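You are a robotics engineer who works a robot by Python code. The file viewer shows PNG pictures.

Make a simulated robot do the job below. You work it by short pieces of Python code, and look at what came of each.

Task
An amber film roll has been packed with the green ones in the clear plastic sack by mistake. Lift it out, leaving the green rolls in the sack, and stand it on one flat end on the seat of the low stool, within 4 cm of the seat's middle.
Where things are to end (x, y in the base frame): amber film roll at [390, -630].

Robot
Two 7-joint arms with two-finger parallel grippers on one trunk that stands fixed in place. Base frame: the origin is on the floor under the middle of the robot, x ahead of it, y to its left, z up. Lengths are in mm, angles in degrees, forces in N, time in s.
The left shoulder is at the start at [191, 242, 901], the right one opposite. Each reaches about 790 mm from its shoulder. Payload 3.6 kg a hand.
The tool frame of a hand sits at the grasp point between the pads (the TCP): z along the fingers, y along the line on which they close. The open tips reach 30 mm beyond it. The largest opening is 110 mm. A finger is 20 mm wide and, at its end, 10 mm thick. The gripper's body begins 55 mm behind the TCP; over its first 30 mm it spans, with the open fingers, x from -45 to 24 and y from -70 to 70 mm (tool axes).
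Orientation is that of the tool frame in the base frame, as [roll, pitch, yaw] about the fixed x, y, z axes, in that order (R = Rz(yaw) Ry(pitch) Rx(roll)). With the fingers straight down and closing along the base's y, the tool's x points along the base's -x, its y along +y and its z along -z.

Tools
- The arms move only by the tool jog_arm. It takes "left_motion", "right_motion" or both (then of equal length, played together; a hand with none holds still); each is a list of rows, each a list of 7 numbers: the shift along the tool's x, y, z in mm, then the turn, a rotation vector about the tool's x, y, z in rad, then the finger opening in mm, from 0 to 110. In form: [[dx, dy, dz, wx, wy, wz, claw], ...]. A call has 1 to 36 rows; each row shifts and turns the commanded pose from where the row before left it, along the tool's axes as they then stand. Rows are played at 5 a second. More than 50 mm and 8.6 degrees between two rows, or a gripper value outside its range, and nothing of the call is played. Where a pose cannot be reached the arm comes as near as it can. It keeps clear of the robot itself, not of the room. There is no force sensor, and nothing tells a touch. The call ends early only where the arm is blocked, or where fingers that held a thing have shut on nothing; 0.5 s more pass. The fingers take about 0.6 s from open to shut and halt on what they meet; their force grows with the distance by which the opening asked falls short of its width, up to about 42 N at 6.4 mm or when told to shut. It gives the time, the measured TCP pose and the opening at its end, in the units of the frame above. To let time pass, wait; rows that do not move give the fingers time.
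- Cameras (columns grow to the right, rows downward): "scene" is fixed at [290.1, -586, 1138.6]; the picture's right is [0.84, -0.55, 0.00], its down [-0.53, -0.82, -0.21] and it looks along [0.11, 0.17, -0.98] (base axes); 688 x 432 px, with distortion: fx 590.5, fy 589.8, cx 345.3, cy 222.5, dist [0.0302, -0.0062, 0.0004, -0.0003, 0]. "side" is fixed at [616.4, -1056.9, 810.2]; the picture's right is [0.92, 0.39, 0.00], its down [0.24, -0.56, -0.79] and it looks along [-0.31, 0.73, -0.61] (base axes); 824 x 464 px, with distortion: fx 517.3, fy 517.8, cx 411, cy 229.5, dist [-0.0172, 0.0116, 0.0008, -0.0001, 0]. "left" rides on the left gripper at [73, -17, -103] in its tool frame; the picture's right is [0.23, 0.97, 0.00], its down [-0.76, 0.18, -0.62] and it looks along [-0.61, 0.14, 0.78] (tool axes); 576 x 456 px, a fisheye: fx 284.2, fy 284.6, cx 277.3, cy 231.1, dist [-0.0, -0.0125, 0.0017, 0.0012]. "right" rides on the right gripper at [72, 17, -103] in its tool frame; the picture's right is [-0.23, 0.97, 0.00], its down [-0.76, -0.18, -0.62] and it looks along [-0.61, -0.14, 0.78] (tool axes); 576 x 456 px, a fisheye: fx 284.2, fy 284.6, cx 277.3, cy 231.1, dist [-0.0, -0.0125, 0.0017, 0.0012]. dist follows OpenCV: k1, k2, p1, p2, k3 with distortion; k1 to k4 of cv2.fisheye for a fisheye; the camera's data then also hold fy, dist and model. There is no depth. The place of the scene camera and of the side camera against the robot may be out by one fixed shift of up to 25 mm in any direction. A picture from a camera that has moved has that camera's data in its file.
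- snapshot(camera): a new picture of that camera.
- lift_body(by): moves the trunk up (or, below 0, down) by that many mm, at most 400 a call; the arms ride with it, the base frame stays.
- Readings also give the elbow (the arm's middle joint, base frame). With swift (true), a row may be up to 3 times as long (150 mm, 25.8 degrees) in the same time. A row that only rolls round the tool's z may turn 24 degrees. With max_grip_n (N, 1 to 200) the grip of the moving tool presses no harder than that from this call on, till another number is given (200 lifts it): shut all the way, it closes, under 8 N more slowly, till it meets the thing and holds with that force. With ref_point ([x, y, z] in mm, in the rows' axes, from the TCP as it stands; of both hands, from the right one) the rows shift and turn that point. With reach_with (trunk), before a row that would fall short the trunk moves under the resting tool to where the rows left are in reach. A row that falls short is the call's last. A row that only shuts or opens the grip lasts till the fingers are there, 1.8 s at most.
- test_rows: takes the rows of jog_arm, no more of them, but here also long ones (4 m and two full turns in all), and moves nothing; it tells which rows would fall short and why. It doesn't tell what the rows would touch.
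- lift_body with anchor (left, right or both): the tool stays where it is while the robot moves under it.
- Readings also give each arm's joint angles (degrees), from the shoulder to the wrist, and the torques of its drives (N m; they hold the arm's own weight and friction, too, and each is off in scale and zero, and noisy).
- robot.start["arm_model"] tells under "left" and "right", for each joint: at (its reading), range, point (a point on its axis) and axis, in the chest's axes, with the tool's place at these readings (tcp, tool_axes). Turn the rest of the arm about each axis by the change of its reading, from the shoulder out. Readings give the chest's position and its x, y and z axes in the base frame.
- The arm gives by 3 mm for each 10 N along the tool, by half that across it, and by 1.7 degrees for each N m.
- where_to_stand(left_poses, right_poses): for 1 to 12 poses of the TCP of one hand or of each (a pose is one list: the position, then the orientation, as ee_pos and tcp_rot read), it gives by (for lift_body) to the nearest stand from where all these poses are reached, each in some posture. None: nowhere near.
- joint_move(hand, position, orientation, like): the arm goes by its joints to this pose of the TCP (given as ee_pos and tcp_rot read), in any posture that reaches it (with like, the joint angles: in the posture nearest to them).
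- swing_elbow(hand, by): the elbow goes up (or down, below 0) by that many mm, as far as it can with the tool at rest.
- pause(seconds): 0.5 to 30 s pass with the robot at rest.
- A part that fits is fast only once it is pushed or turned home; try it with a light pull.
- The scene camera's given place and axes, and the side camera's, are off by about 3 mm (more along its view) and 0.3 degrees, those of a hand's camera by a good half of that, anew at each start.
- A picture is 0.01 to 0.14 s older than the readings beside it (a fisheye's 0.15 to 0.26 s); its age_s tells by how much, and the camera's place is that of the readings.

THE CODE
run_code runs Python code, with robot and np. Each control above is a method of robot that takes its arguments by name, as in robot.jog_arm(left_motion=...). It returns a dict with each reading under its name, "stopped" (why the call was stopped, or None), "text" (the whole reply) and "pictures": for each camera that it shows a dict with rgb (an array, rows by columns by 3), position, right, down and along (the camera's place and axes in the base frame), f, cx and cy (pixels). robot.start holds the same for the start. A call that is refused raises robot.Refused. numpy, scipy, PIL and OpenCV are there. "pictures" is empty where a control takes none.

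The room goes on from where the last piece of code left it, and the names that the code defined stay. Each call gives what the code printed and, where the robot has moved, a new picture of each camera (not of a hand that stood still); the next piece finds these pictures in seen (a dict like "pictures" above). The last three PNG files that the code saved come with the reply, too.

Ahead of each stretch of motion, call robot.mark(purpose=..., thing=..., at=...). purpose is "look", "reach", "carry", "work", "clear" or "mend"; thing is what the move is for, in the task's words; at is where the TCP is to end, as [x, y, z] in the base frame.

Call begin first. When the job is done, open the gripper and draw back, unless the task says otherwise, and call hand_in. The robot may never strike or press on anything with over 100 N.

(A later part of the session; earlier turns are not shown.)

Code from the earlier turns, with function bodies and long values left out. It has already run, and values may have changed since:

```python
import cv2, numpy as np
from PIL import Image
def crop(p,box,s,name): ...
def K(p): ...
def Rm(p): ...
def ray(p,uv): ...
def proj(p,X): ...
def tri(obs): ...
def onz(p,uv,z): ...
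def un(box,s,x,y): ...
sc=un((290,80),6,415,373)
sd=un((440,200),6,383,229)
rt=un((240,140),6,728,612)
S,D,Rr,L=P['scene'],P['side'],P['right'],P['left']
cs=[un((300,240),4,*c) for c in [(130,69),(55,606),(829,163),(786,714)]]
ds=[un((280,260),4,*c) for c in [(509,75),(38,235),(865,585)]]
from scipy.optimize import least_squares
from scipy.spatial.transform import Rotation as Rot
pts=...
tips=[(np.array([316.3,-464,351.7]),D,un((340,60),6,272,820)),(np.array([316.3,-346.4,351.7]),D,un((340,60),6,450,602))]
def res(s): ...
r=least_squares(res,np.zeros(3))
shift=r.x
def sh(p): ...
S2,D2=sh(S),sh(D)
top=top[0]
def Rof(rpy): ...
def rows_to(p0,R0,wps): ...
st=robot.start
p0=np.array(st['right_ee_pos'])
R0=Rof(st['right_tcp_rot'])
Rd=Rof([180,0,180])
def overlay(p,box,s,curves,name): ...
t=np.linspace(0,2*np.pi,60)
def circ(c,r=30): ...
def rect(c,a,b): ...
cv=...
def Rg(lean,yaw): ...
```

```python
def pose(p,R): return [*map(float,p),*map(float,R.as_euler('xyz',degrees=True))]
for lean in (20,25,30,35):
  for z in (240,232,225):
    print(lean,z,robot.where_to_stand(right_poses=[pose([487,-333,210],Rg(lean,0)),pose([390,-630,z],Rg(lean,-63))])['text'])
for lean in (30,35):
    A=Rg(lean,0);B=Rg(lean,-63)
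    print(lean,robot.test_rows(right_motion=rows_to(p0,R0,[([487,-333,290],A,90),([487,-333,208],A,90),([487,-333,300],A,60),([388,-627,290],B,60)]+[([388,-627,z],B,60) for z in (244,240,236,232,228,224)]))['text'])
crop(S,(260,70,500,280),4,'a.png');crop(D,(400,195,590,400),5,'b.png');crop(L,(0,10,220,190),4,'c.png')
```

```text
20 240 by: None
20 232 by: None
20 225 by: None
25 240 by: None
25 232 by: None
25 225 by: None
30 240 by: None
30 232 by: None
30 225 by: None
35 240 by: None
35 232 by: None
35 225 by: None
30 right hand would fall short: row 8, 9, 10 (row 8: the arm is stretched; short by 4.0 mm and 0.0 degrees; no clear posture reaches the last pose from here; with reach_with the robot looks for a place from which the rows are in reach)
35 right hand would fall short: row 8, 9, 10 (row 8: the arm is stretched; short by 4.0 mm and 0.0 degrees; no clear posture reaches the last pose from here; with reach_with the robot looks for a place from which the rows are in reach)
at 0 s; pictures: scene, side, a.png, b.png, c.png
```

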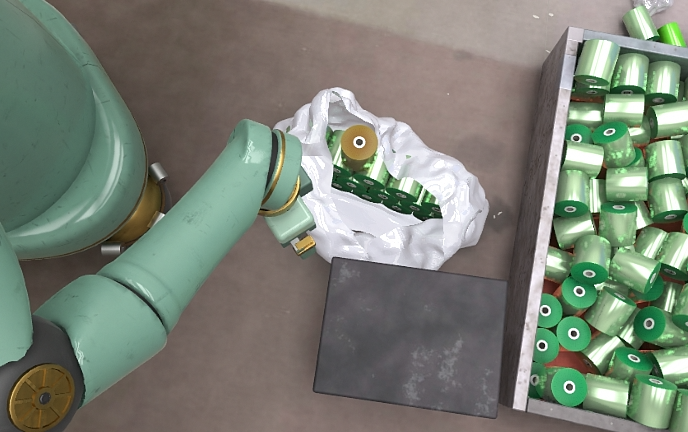

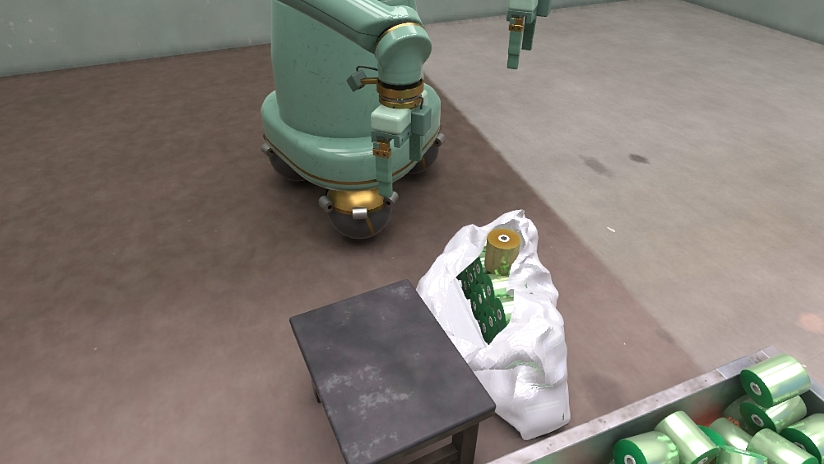

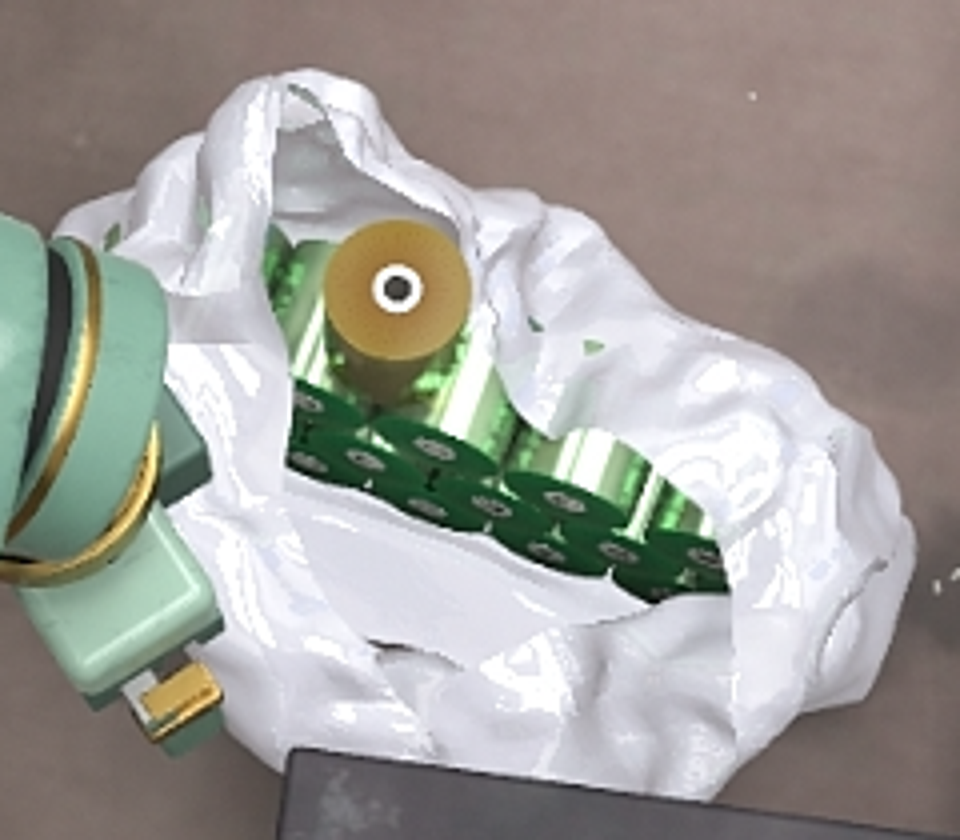

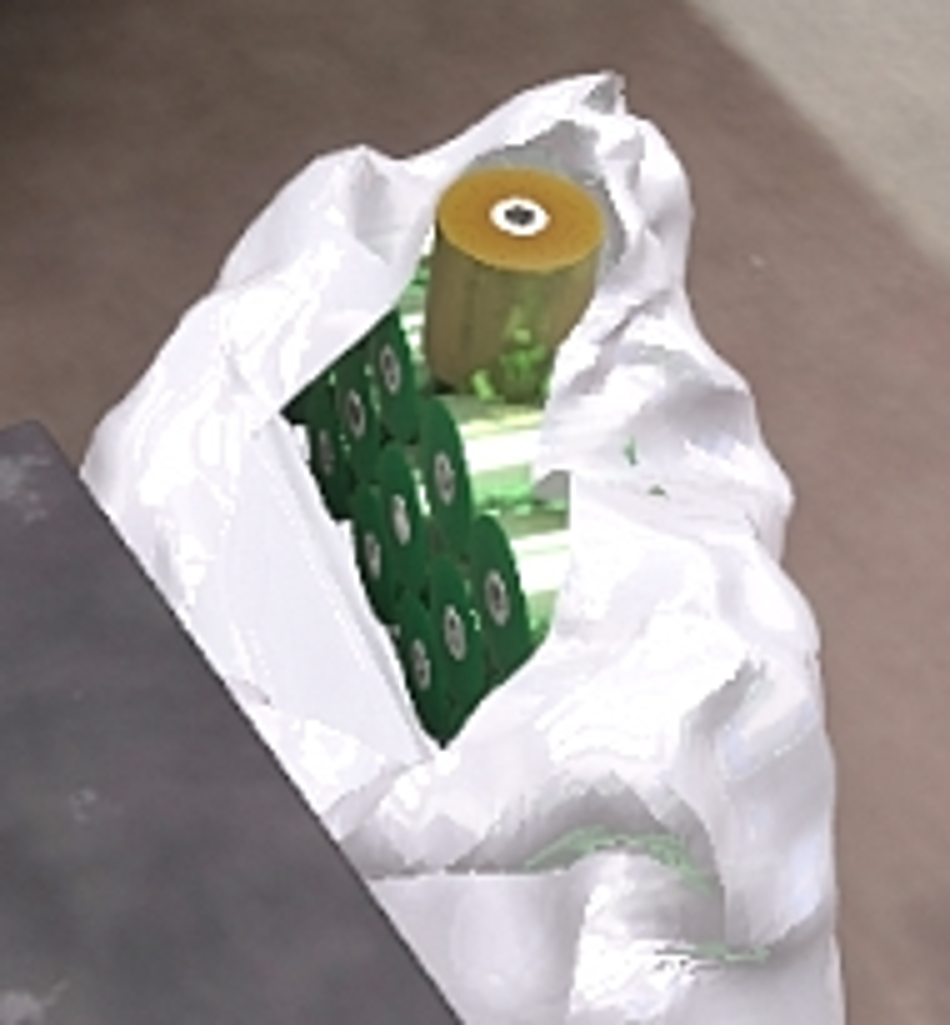

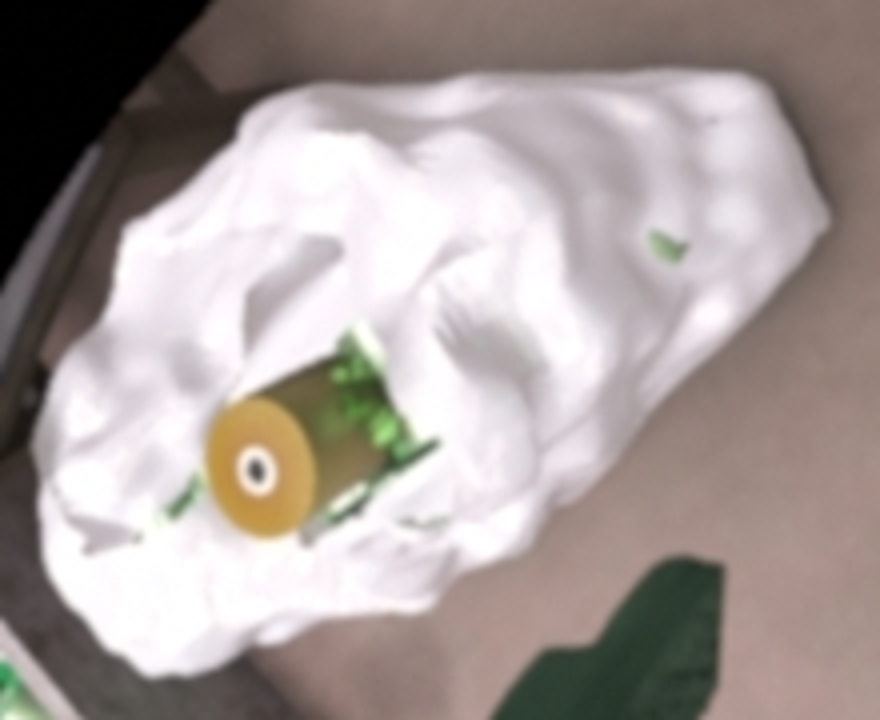

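```python
for a,b in [((200,290),(360,148)),((550,436),(540,492)),((290,90),(610,75)),((535,325),(630,452)),((594,347),(656,490)),((485,310),(560,350)),((470,230),(615,235))]:
    print(tri([(S2,un((260,70),4,*a)),(D2,un((400,195),5,*b))]))
# rim curves: epipolar crossing
def dens(pl,n=12):
    pl=np.array(pl,float);return np.concatenate([np.linspace(a,b,n,endpoint=False) for a,b in zip(pl[:-1],pl[1:])])
rs=[(330,175),(410,230),(490,280),(560,310),(585,360),(625,470),(660,540),(660,640),(700,730),(795,805)]
rd=dens([(530,150),(535,210),(570,280),(590,350),(560,400),(530,440),(500,500),(460,545),(440,640),(425,740),(425,775)])
for a in rs:
    c=[(tri([(S2,un((310,90),9,*a)),(D2,un((460,205),9,*b))])) for b in rd]
    c.sort(key=lambda x:x[1][0]);print(a,c[0])
def fing(p,R,w):
    o=[]
    for s in(-1,1):
        for z in (30,):
            o+=list(np.array(p)+R.apply(rect([0,s*(w/2+5),z],10,5)))
    return np.array(o)
A=Rg(30,-6);g=top+Rot.from_euler('z',-6,degrees=True).apply([-5,0,-7])
cv=[(fing(g,A,80),(255,0,255)),(fing(g,A,60),(255,0,0))]
overlay(S2,(310,90,410,190),9,cv,'a.png');overlay(D2,(460,205,550,305),9,cv,'b.png')
print(g,fing(g,A,80).min(0),fing(g,A,80).max(0))
```

```text
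(array([ 418.8, -285.5,  202.6]), [5.2, 5.2])
(array([ 519.2, -405.8,  164. ]), [1.0, 1.0])
(array([ 497.1, -238.2,  226.2]), [0.2, 0.2])
(array([ 543.4, -359. ,  151.4]), [0.6, 0.6])
(array([ 557.1, -383. ,  159.3]), [0.6, 0.6])
(array([ 516. , -352.9,  187.6]), [5.0, 5.0])
(array([ 523.2, -329.7,  224.6]), [2.6, 2.6])
(330, 175) (array([ 510.5, -260.1,  182.6]), [0.1, 0.1])
(410, 230) (array([ 512. , -284.8,  204.1]), [0.0, 0.0])
(490, 280) (array([ 514.9, -306.3,  220.6]), [0.0, 0.0])
(560, 310) (array([ 519.2, -321.3,  230.1]), [0.8, 0.8])
(585, 360) (array([ 523.4, -325.6,  211.2]), [0.1, 0.1])
(625, 470) (array([ 518.8, -345.9,  206.2]), [0.1, 0.1])
(660, 540) (array([ 517.4, -359.9,  203.8]), [0.2, 0.2])
(660, 640) (array([ 511.9, -370.5,  181. ]), [0.0, 0.0])
(700, 730) (array([ 513.7, -384.1,  157.9]), [0.0, 0.0])
(795, 805) (array([ 517.6, -408.9,  173.4]), [0.8, 0.8])
[ 482.32739052 -332.17735768  216.1       ] [ 483.40598353 -384.37662245  185.11923789] [ 511.08445438 -283.11394682  195.11923789]
at 0 s; pictures: a.png, b.png
```

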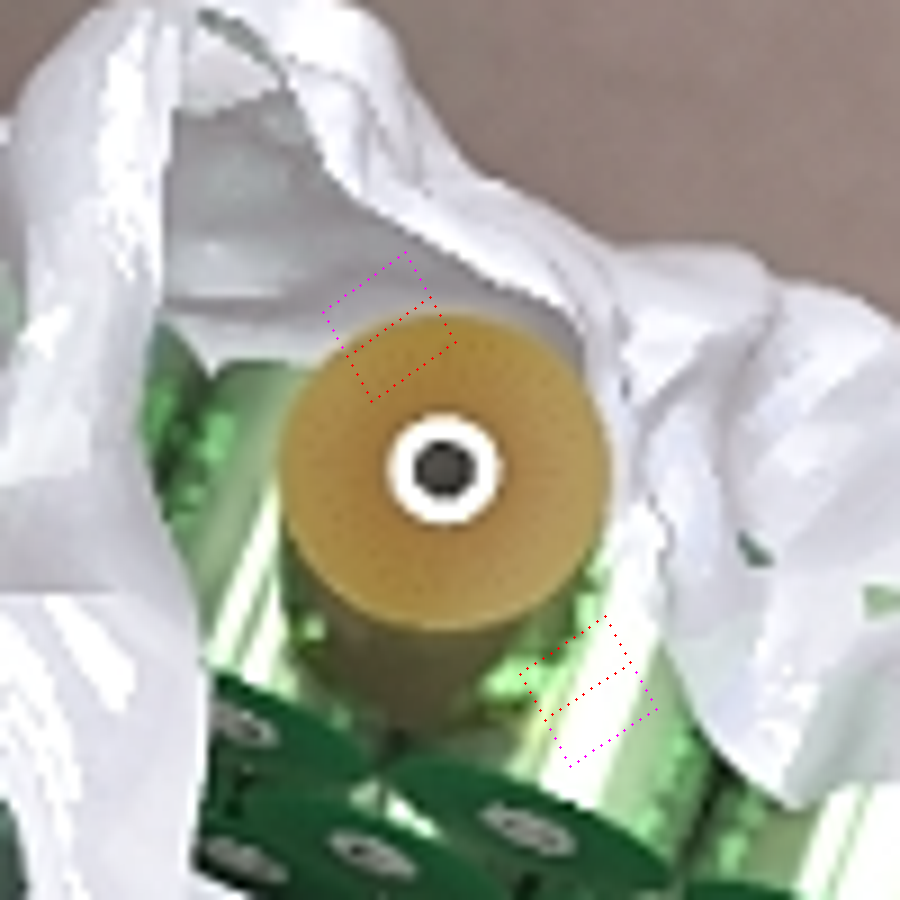

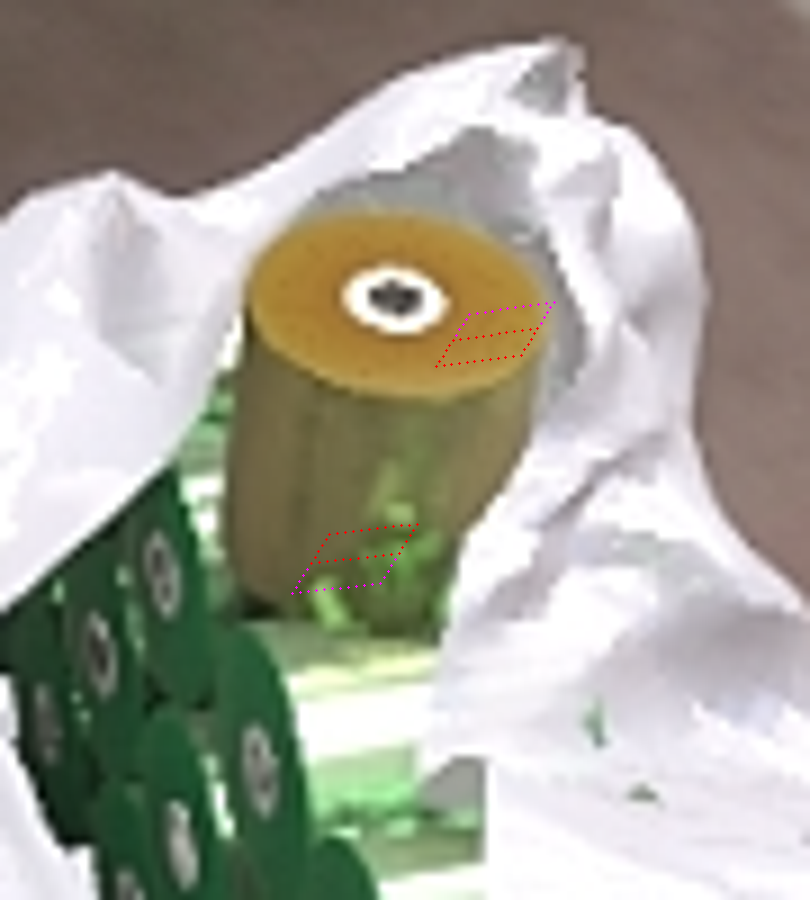

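```python
from scipy.spatial.transform import Slerp
from math import comb
def bez(c,s):
    c=np.array(c,float);n=len(c)-1
    return sum(comb(n,i)*s**i*(1-s)**(n-i)*c[i] for i in range(n+1))
def ease(n):
    u=np.arange(1,n+1)/n;return 0.35*u+0.65*(3*u*u-2*u**3)
A=Rg(30,0);g=np.array([480.7,-332.7,215.]);az=A.apply([0,0,1])
pre=g-62*az
sl=Slerp([0,1],Rot.concatenate([R0,A]))
wps=[(bez([p0,pre-70*az,pre],s),sl(min(s,1)),110-28*s) for s in ease(9)]
rows=rows_to(p0,R0,wps)
print(robot.test_rows(right_motion=rows)['text'])
robot.mark(purpose='reach',thing='amber film roll',at=g.tolist())
r=robot.jog_arm(right_motion=rows);print(r['text'])
cur=pre.copy();curR=A
```

```text
every row is in reach
t: 2.3
left_ee_pos: [411.8, -20.1, 467.0]
left_tcp_rot: [-180.0, -0.1, 180.0]
left_width: 110.1
left_joint angles: [29.1, -7.2, -46.2, 103.1, 48.3, -139.2, 98.3]
left_joint torques: [4.98, -6.61, -0.75, 5.72, 0.01, 0.04, -0.04]
left_elbow: [212.6, 181.4, 592.8]
right_ee_pos: [448.9, -333.4, 268.4]
right_tcp_rot: [-179.9, 29.6, -179.9]
right_width: 82.0
right_joint angles: [13.0, 27.4, -20.2, 77.7, 15.2, -30.6, 34.5]
right_joint torques: [2.49, 4.08, 2.06, 4.48, -0.21, 0.38, 0.02]
right_elbow: [138.3, -377.2, 622.2]
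right joints allow a turn about the tool's z of: [130.0, -330.0]
trunk travel left (down, up): [-24.0, 739.0]
chest position: [173.2, -0.5, 910.1]
chest axes: [[0.8755, 0.0001, -0.4833], [0.0, 1.0, 0.0002], [0.4833, -0.0001, 0.8755]]
at 2 s; pictures: scene, right, side
```

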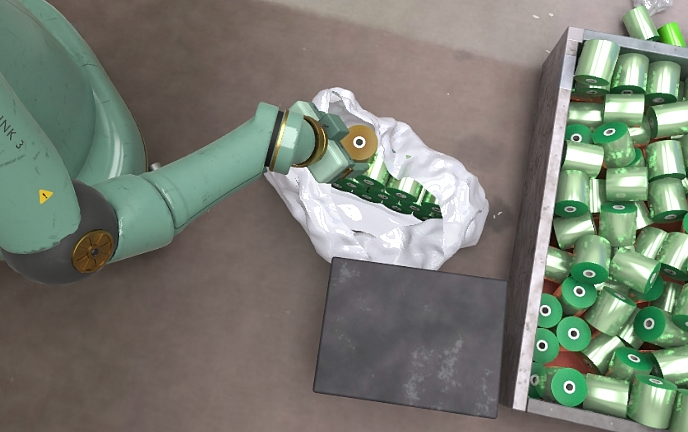

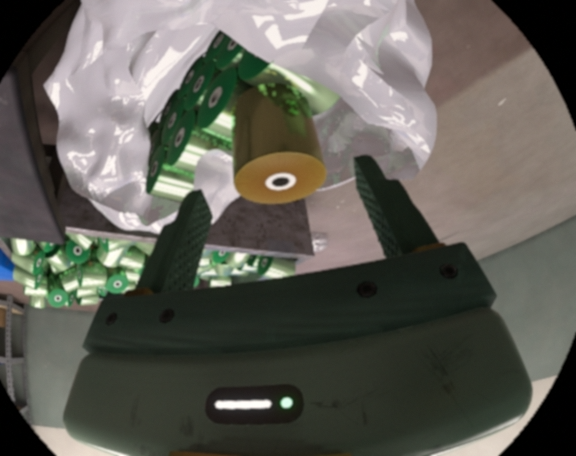

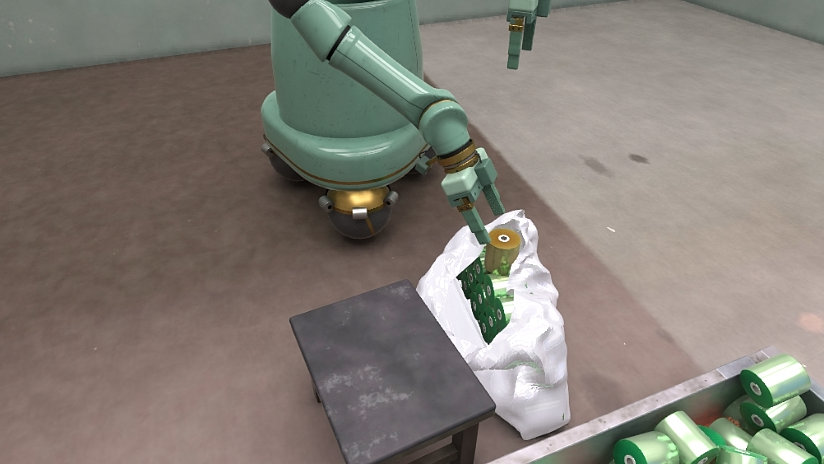

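```python
R1=seen['right'];print(R1['position'],R1['age_s'])
cv=[(circ(top),(255,0,0)),(circ(top-[0,0,65]),(0,0,255)),(fing(g,A,82),(255,0,255)),(fing(r['right_ee_pos'],Rof(r['right_tcp_rot']),82),(0,255,255))]
overlay(R1,(170,40,400,240),4,cv,'a.png')
print(tri([(R1,(281,181.5)),(S2,sc),(D2,sd),(Rr,rt)]))
```

```text
[ 334.  -316.6  322.4] 0.207
(array([ 486.8, -333.6,  224.8]), [0.8, 0.5, 0.6, 0.5])
at 2 s; pictures: a.png
```

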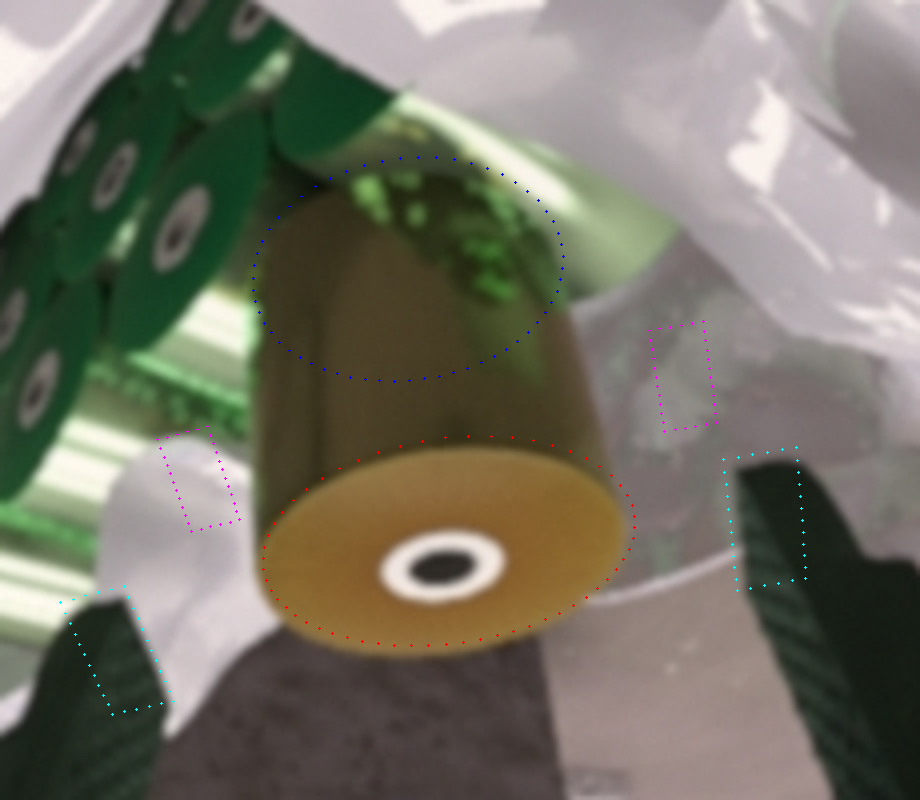

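```python
top=np.array([486.8,-333.6,224.8])
g=np.array([480.7,-333.1,216.5])
wps=[(cur+(g-cur)*s,A,82) for s in ease(5)]+[(g,A,82),(g,A,0)]
robot.mark(purpose='reach',thing='amber film roll',at=g.tolist())
r=robot.jog_arm(right_motion=rows_to(cur,curR,wps),max_grip_n=32);print(r['text'])
cur=g.copy();rg=r
```

```text
t: 5.0
left_ee_pos: [411.7, -20.0, 467.0]
left_tcp_rot: [-180.0, -0.1, 180.0]
left_width: 110.1
left_joint angles: [29.1, -7.2, -46.2, 103.1, 48.3, -139.2, 98.3]
left_joint torques: [4.78, -6.66, -0.76, 5.84, 0.01, 0.01, -0.04]
left_elbow: [212.6, 181.4, 592.8]
right_ee_pos: [479.1, -332.4, 215.5]
right_tcp_rot: [-179.8, 29.8, -179.7]
right_width: 59.2
right_joint angles: [26.1, 22.3, -26.6, 53.6, 14.5, -17.4, 28.5]
right_joint torques: [4.0, 4.08, 1.29, 3.44, -0.06, 0.2, 0.08]
right_elbow: [202.5, -346.2, 605.3]
right joints allow a turn about the tool's z of: [300.0, -340.0]
trunk travel left (down, up): [-24.0, 739.0]
chest position: [173.1, -0.4, 910.2]
chest axes: [[0.8755, 0.0, -0.4832], [0.0, 1.0, 0.0], [0.4832, 0.0, 0.8755]]
at 5 s; pictures: scene, right, side
```

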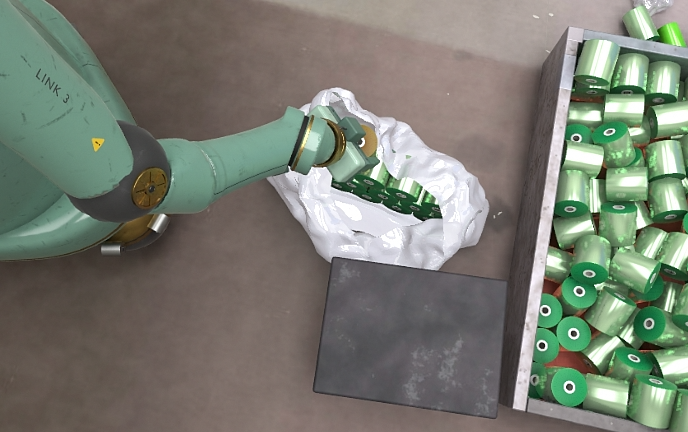

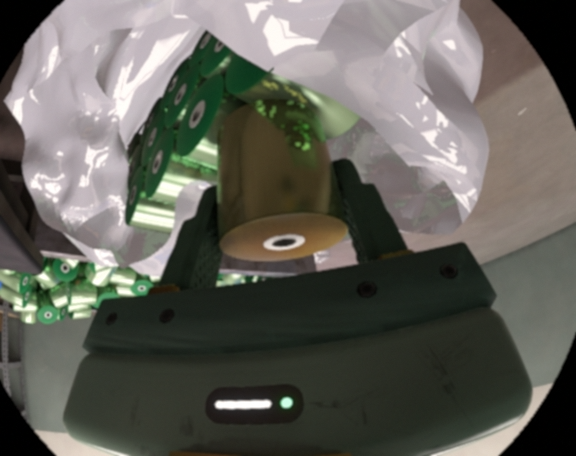

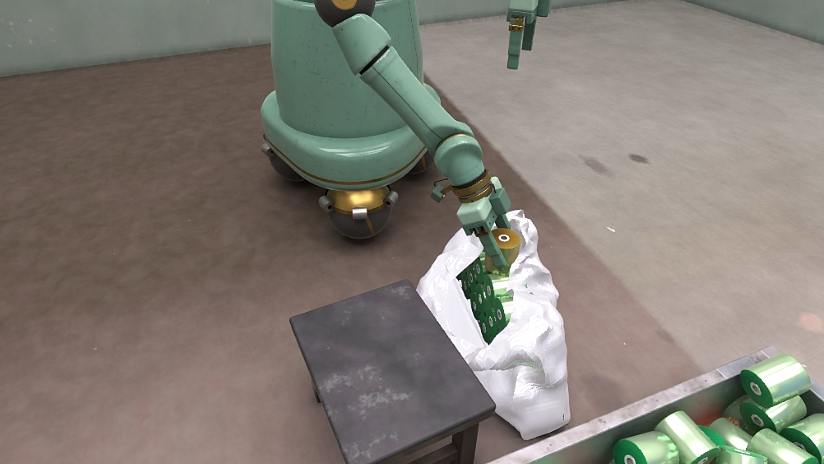

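```python
up=np.array([468,-340,310.])
wps=[(bez([cur,cur+[-6,0,55],up],s),A,0) for s in ease(6)]
robot.mark(purpose='carry',thing='amber film roll',at=[385,-618,246])
r=robot.jog_arm(right_motion=rows_to(cur,curR,wps));print(r['text'])
cur=up.copy()
```

```text
t: 6.7
left_ee_pos: [410.8, -19.8, 467.9]
left_tcp_rot: [179.9, -0.1, 180.0]
left_width: 110.1
left_joint angles: [29.1, -7.2, -46.2, 103.1, 48.3, -139.2, 98.3]
left_joint torques: [4.71, -7.04, -0.8, 5.86, 0.02, -0.02, -0.03]
left_elbow: [212.6, 181.4, 592.8]
right_ee_pos: [467.5, -340.0, 310.6]
right_tcp_rot: [-179.8, 29.8, -179.7]
right_width: 59.2
right_joint angles: [11.7, 31.3, -18.4, 87.6, 21.1, -39.4, 36.3]
right_joint torques: [3.18, 5.05, 3.31, 5.92, -0.16, 0.37, 0.07]
right_elbow: [137.3, -394.2, 632.5]
right joints allow a turn about the tool's z of: [130.0, -330.0]
trunk travel left (down, up): [-24.0, 739.0]
chest position: [173.4, -0.6, 910.1]
chest axes: [[0.8753, 0.0001, -0.4836], [0.0, 1.0, 0.0003], [0.4836, -0.0003, 0.8753]]
at 7 s; pictures: scene, right, side
```

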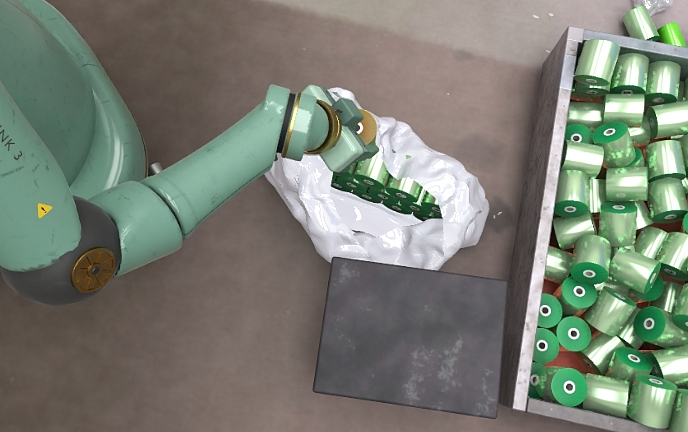

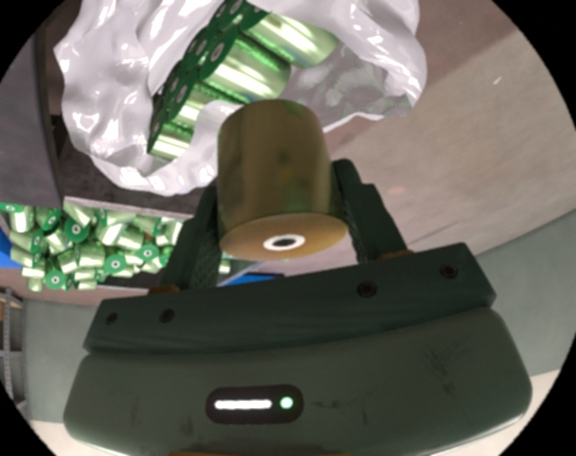

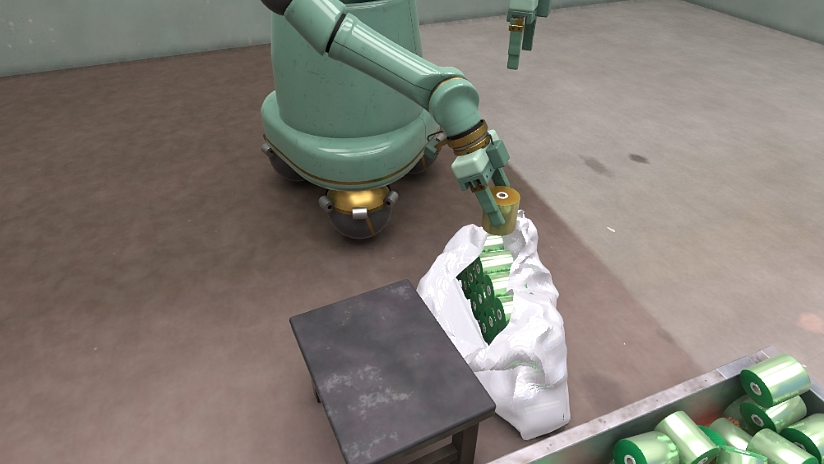

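```python
R2=seen['right'];D3=sh(seen['side'])
tcp=np.array(r['right_ee_pos'])
t2=top+tcp-np.array(rg['right_ee_pos'])
print(t2,tri([(R2,(283.5,242)),(D3,(502,195))]))
cv=[(circ(t2),(255,0,0)),(circ(t2-[0,0,65]),(0,0,255)),(circ(t2-[0,0,70]),(0,255,255))]
overlay(R2,(190,80,380,280),5,cv,'a.png');overlay(D3,(465,170,540,250),11,cv,'b.png')
B=Rg(30,-63)
pl=np.array([384,-618,245.])
print(robot.test_rows(right_motion=rows_to(cur,curR,[(pl+[0,0,40],B,0)]+[(pl+[0,0,z],B,0) for z in (0,-4,-8,-12,-16)]))['text'])
```

```text
[ 475.2 -341.2  319.9] (array([ 476.2, -341.3,  318.4]), [0.5, 0.5])
every row is in reach
at 7 s; pictures: scene, side, a.png, b.png
```

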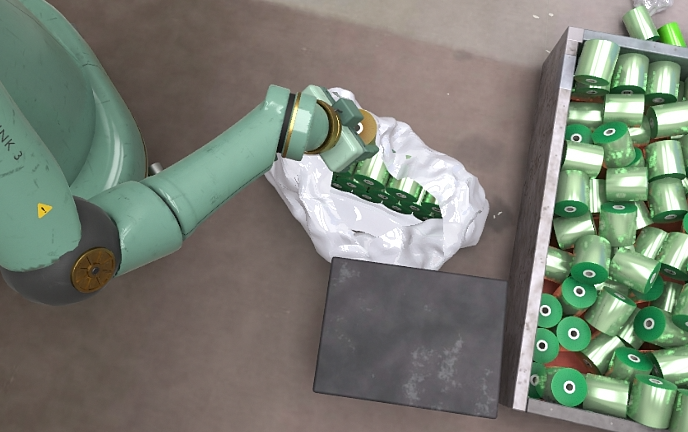

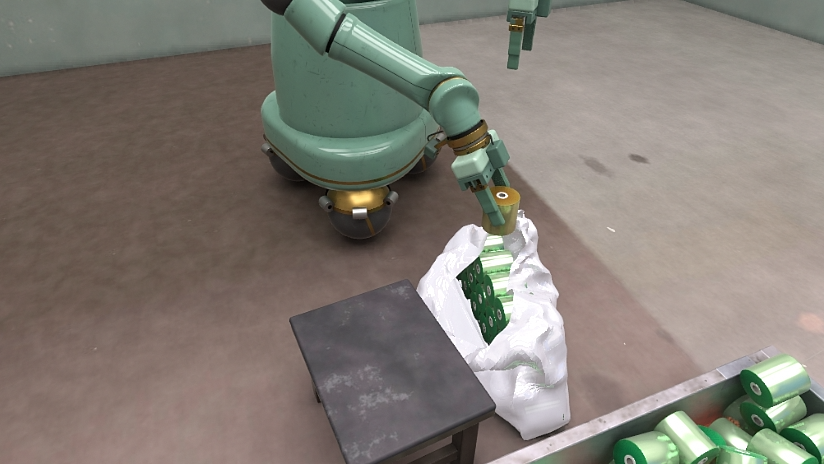

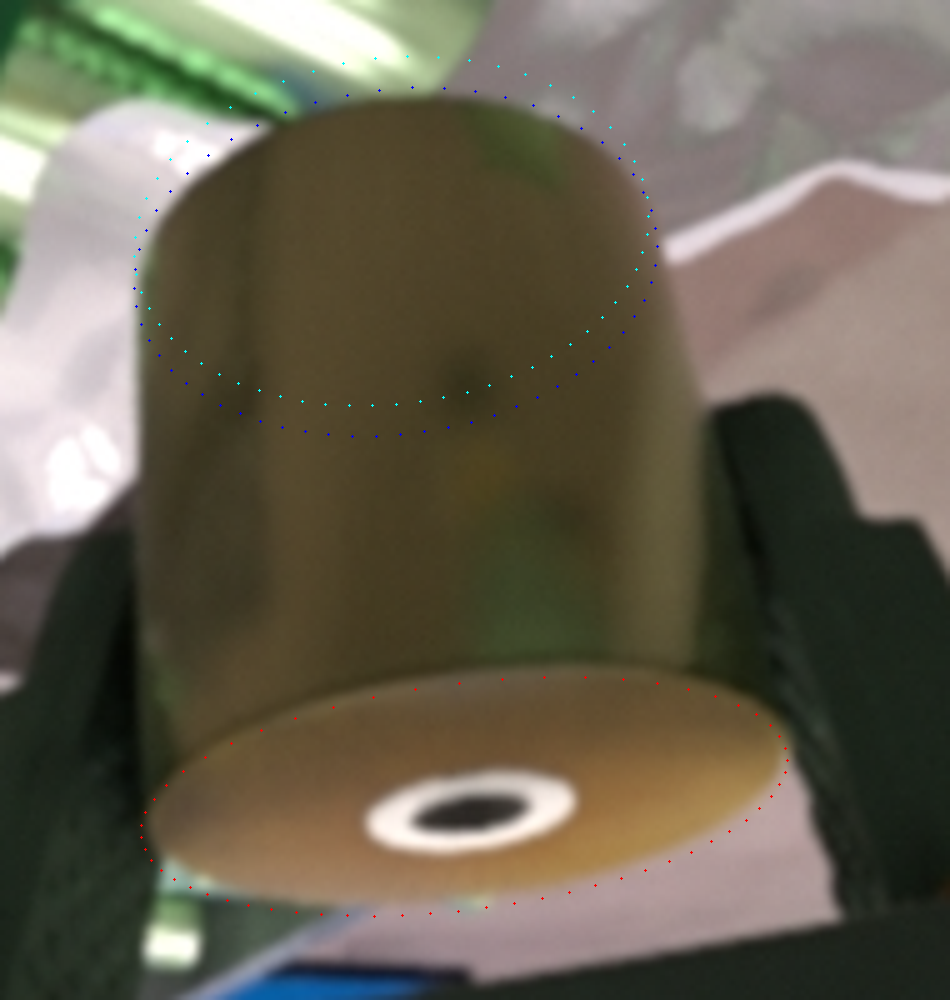

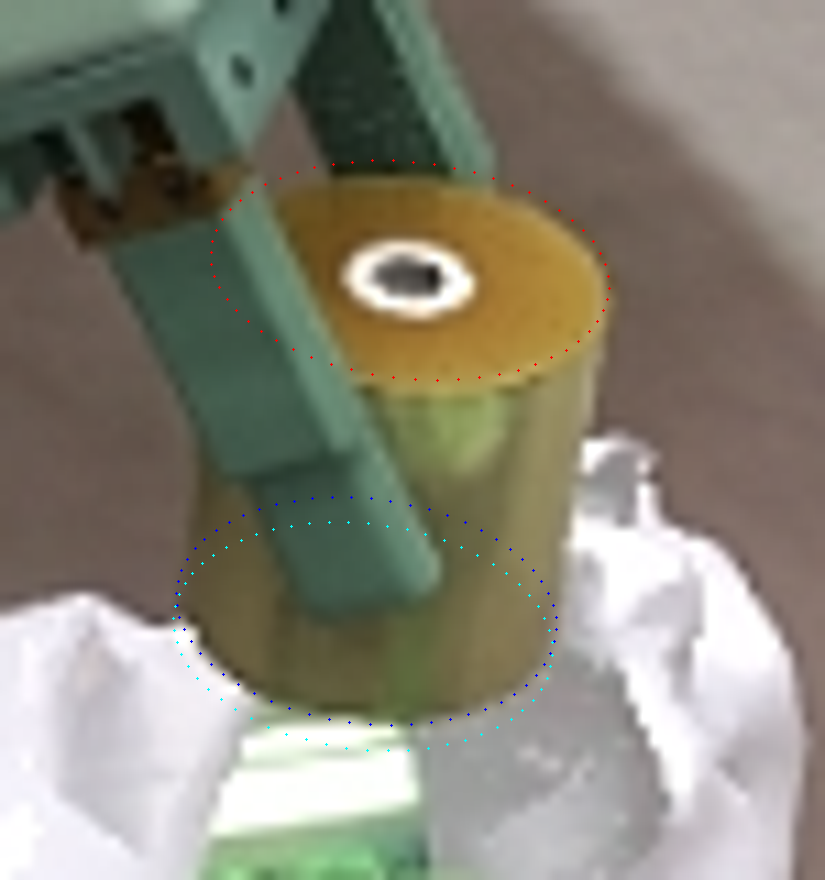

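```python
pl=np.array([385,-620,244.5])
c=[cur,[445,-440,322],pl+[0,0,85],pl+[0,0,10]]
wps=[(bez(c,s),Rg(30,-63*min(1,s/0.92)),0) for s in ease(14)]+[(pl+[0,0,4],B,0),(pl,B,0)]
rows=rows_to(cur,curR,wps)
print(np.array([w[0] for w in wps]).round(),max(np.linalg.norm(x[:3]) for x in rows),max(np.degrees(np.linalg.norm(x[3:6])) for x in rows))
tt=robot.test_rows(right_motion=rows)['text'];print(tt)
if 'every row' in tt:
    robot.mark(purpose='carry',thing='amber film roll',at=pl.tolist())
    r=robot.jog_arm(right_motion=rows);print(r['text'])
    cur=pl.copy();curR=B
```

```text
[[ 465. -351.  311.]
 [ 461. -367.  313.]
 [ 455. -390.  315.]
 [ 448. -418.  317.]
 [ 438. -450.  318.]
 [ 428. -484.  317.]
 [ 418. -518.  315.]
 [ 408. -548.  310.]
 [ 400. -575.  303.]
 [ 393. -595.  294.]
 [ 389. -608.  283.]
 [ 386. -616.  272.]
 [ 385. -619.  262.]
 [ 385. -620.  254.]
 [ 385. -620.  248.]
 [ 385. -620.  244.]] 35.38208007323141 6.448535936113585
every row is in reach
t: 10.2
left_ee_pos: [410.7, -19.8, 468.0]
left_tcp_rot: [-180.0, -0.1, 180.0]
left_width: 110.1
left_joint angles: [29.1, -7.3, -46.2, 103.2, 48.3, -139.3, 98.3]
left_joint torques: [4.89, -6.89, -0.84, 5.6, 0.04, 0.04, -0.04]
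left_elbow: [211.7, 183.1, 592.4]
right_ee_pos: [383.8, -620.0, 245.0]
right_tcp_rot: [-179.9, 29.9, 116.9]
right_width: 59.2
right_joint angles: [27.2, 28.8, 7.8, 33.9, 15.8, -23.0, 56.2]
right_joint torques: [2.95, 10.26, 2.01, 3.27, -0.08, 0.21, 0.02]
right_elbow: [212.1, -397.3, 626.6]
right joints allow a turn about the tool's z of: [250.0, -360.0]
trunk travel left (down, up): [-24.0, 739.0]
chest position: [173.5, -0.7, 909.8]
chest axes: [[0.8751, 0.0001, -0.4839], [0.0, 1.0, 0.0003], [0.4839, -0.0003, 0.8751]]
at 10 s; pictures: scene, right, side
```

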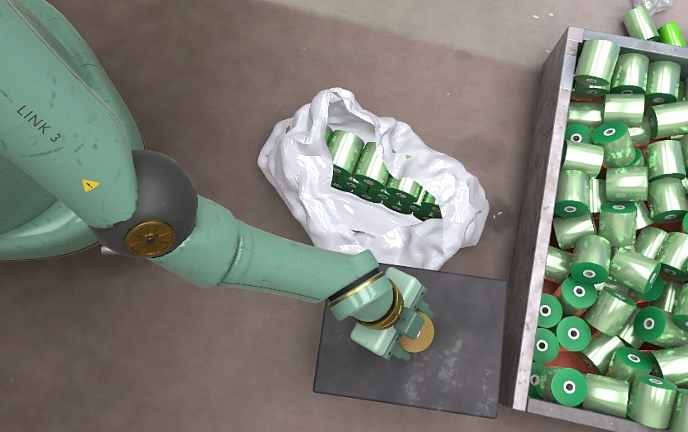

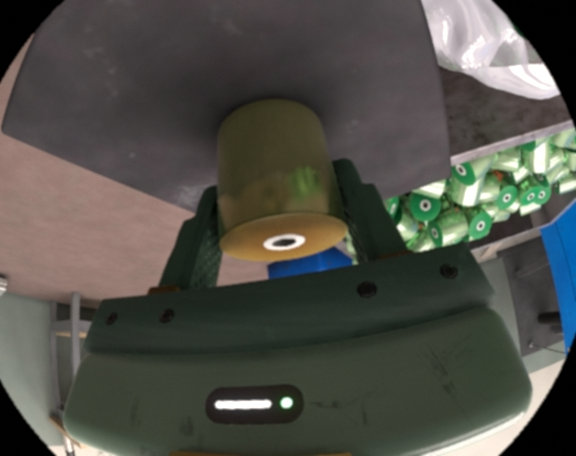

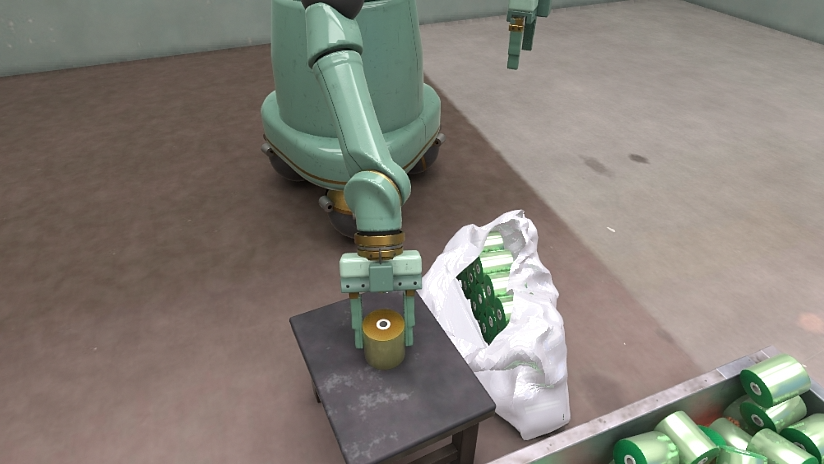

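```python
R3=seen['right'];D4=sh(seen['side'])
print('spot',tri([(S2,un((300,240),4,292,543)),(D2,un((280,260),4,193,352)),(Rr,un((50,60),4,168,403))]))
print('corner',tri([(S2,cs[2]),(D2,ds[2]),(R3,(451,176))]),tri([(S2,cs[1]),(D2,ds[1]),(R3,(2,131))]))
print(proj(R3,[304.7,-650.2,190]))
print('spot close',tri([(S2,un((300,240),4,292,543)),(D2,un((280,260),4,193,352)),(R3,(132,155))]))
print('roll top',tri([(R3,(283.5,242)),(D4,(383.3,324))]))
crop(R3,(90,70,380,280),4,'a.png');crop(D4,(340,290,430,385),10,'b.png')
```

```text
spot (array([ 304.8, -649.5,  188.3]), [2.1, 1.2, 1.0])
corner (array([ 564.2, -645.3,  186.5]), [0.8, 0.6, 0.7]) (array([ 216.4, -620.7,  185.7]), [2.0, 1.4, 1.5])
[[128.55292471 157.00496352]]
spot close (array([ 305.4, -650.1,  189. ]), [2.1, 1.2, 1.5])
roll top (array([ 388.5, -626.6,  254.3]), [0.6, 0.6])
at 10 s; pictures: a.png, b.png
```

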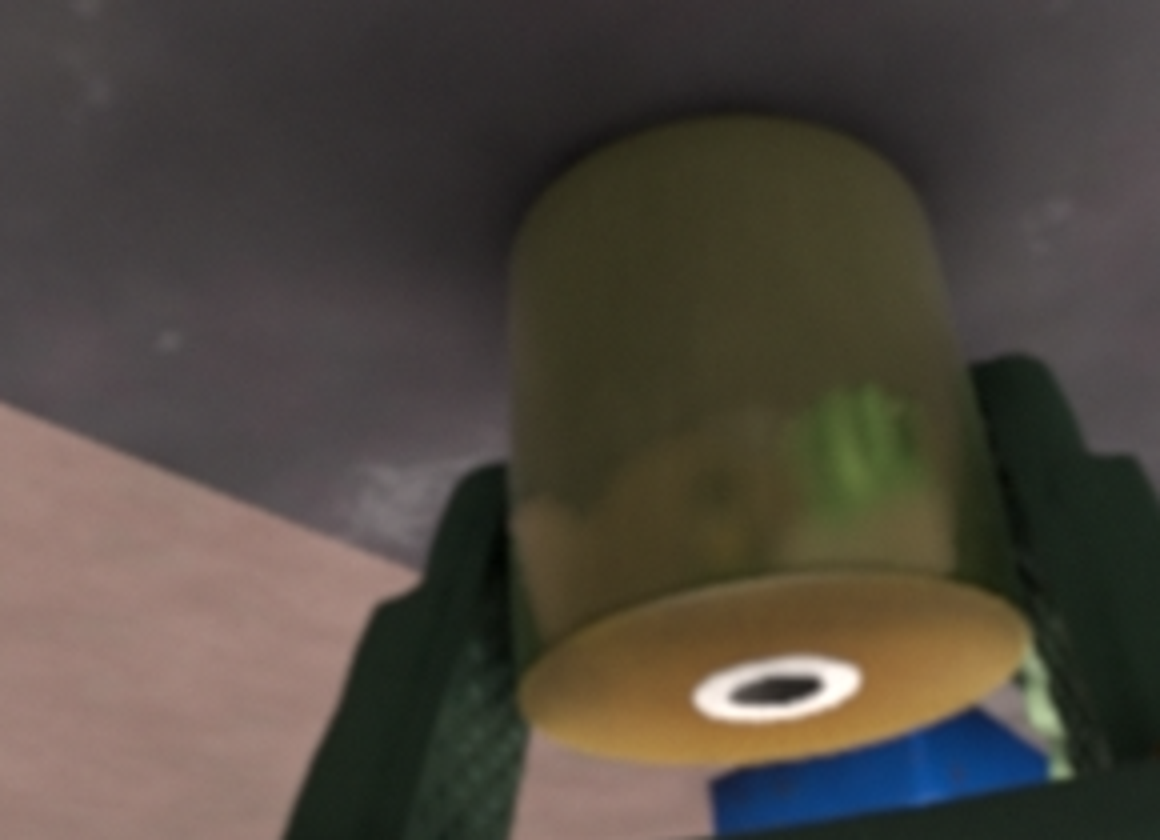

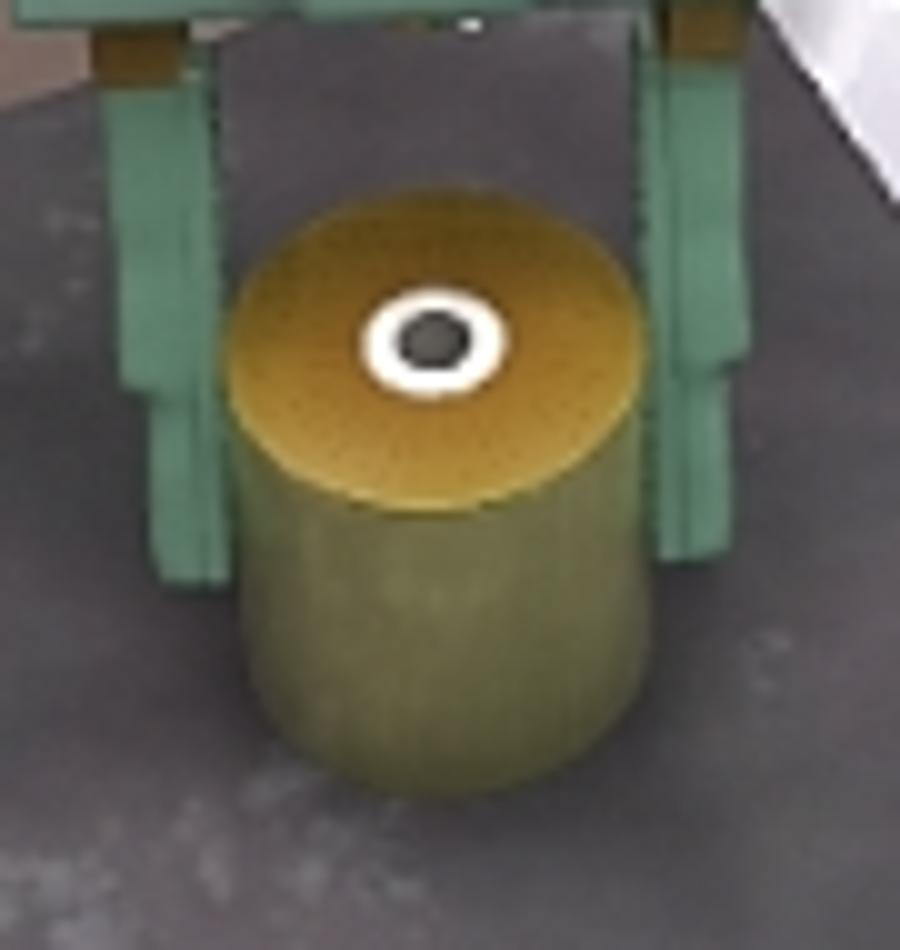

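```python
dn=cur+[0,0,-2.5]
robot.mark(purpose='carry',thing='amber film roll',at=dn.tolist())
r=robot.jog_arm(right_motion=rows_to(cur,curR,[(dn,B,0)]));print(r['right_ee_pos'],r['right_joint torques'],r['stopped'])
cur=dn.copy()
bz=B.apply([0,0,1]);out=cur-110*bz+[0,0,35]
wps=[(cur,B,90)]+[(bez([cur,cur-70*bz,out],s),B,90+20*s) for s in ease(6)]
robot.mark(purpose='clear',thing='amber film roll',at=out.tolist())
r=robot.jog_arm(right_motion=rows_to(cur,curR,wps));print(r['text']);cur=out.copy()
```

```text
[384.8, -619.6, 245.9] [1.84, 8.16, 1.82, 1.75, -0.24, -0.02, 0.07] None
t: 13.0
left_ee_pos: [410.7, -19.8, 468.0]
left_tcp_rot: [179.9, -0.1, 180.0]
left_width: 110.1
left_joint angles: [29.1, -7.2, -46.2, 103.1, 48.3, -139.2, 98.3]
left_joint torques: [4.55, -6.88, -0.78, 5.98, 0.01, 0.0, -0.04]
left_elbow: [211.9, 181.0, 597.5]
right_ee_pos: [359.8, -570.5, 373.2]
right_tcp_rot: [179.9, 30.0, 116.8]
right_width: 108.3
right_joint angles: [-2.0, 24.1, 22.4, 93.1, 24.1, -61.6, 71.9]
right_joint torques: [-1.19, 7.46, 4.26, 5.15, -0.3, 0.17, 0.02]
right_elbow: [71.5, -379.6, 644.4]
right joints allow a turn about the tool's z of: [250.0, -320.0]
trunk travel left (down, up): [-24.0, 739.0]
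chest position: [174.3, 0.6, 911.2]
chest axes: [[0.8755, 0.0001, -0.4833], [0.0, 1.0, 0.0003], [0.4833, -0.0003, 0.8755]]
at 13 s; pictures: scene, right, side
```

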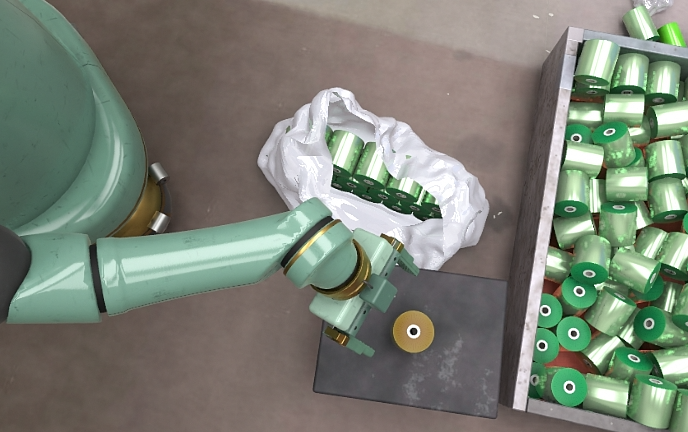

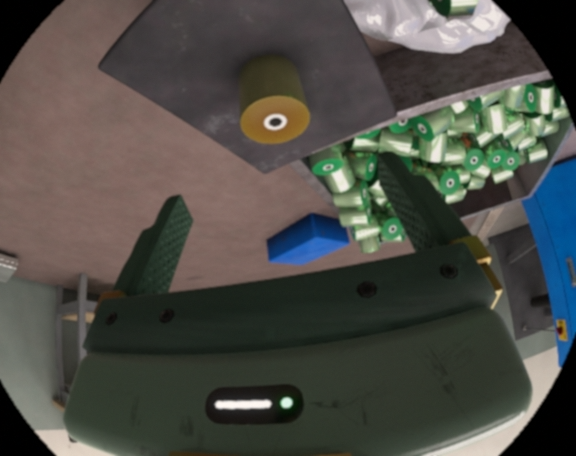

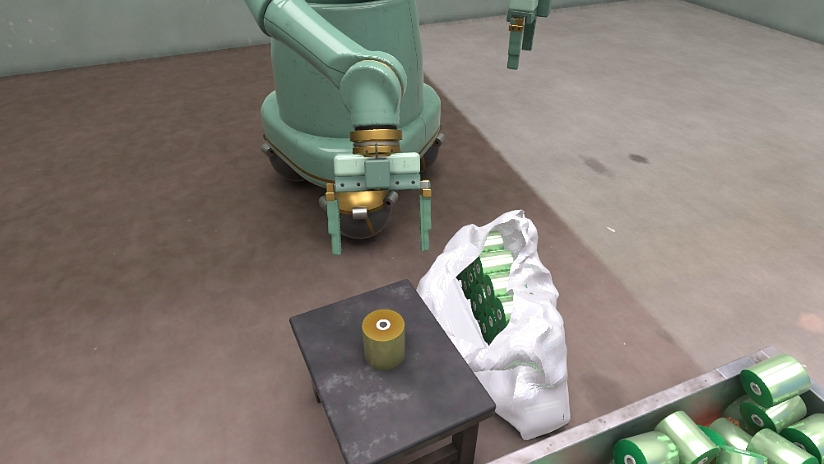

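```python
X,e=tri([(sh(seen['scene']),(413,331)),(sh(seen['side']),(383.3,324)),(seen['right'],(274.5,121.5))])
print(X,e,np.linalg.norm(X[:2]-[390,-630]),np.linalg.norm(X[:2]-[388.9,-633.5]))
```

```text
[ 387.2 -626.5  253. ] [1.0, 1.7, 0.8] 4.482186966203002 7.203471385380798
at 13 s; pictures: none, as the robot has not moved
```

Request:
hand_in()

```text
Handed in.
```

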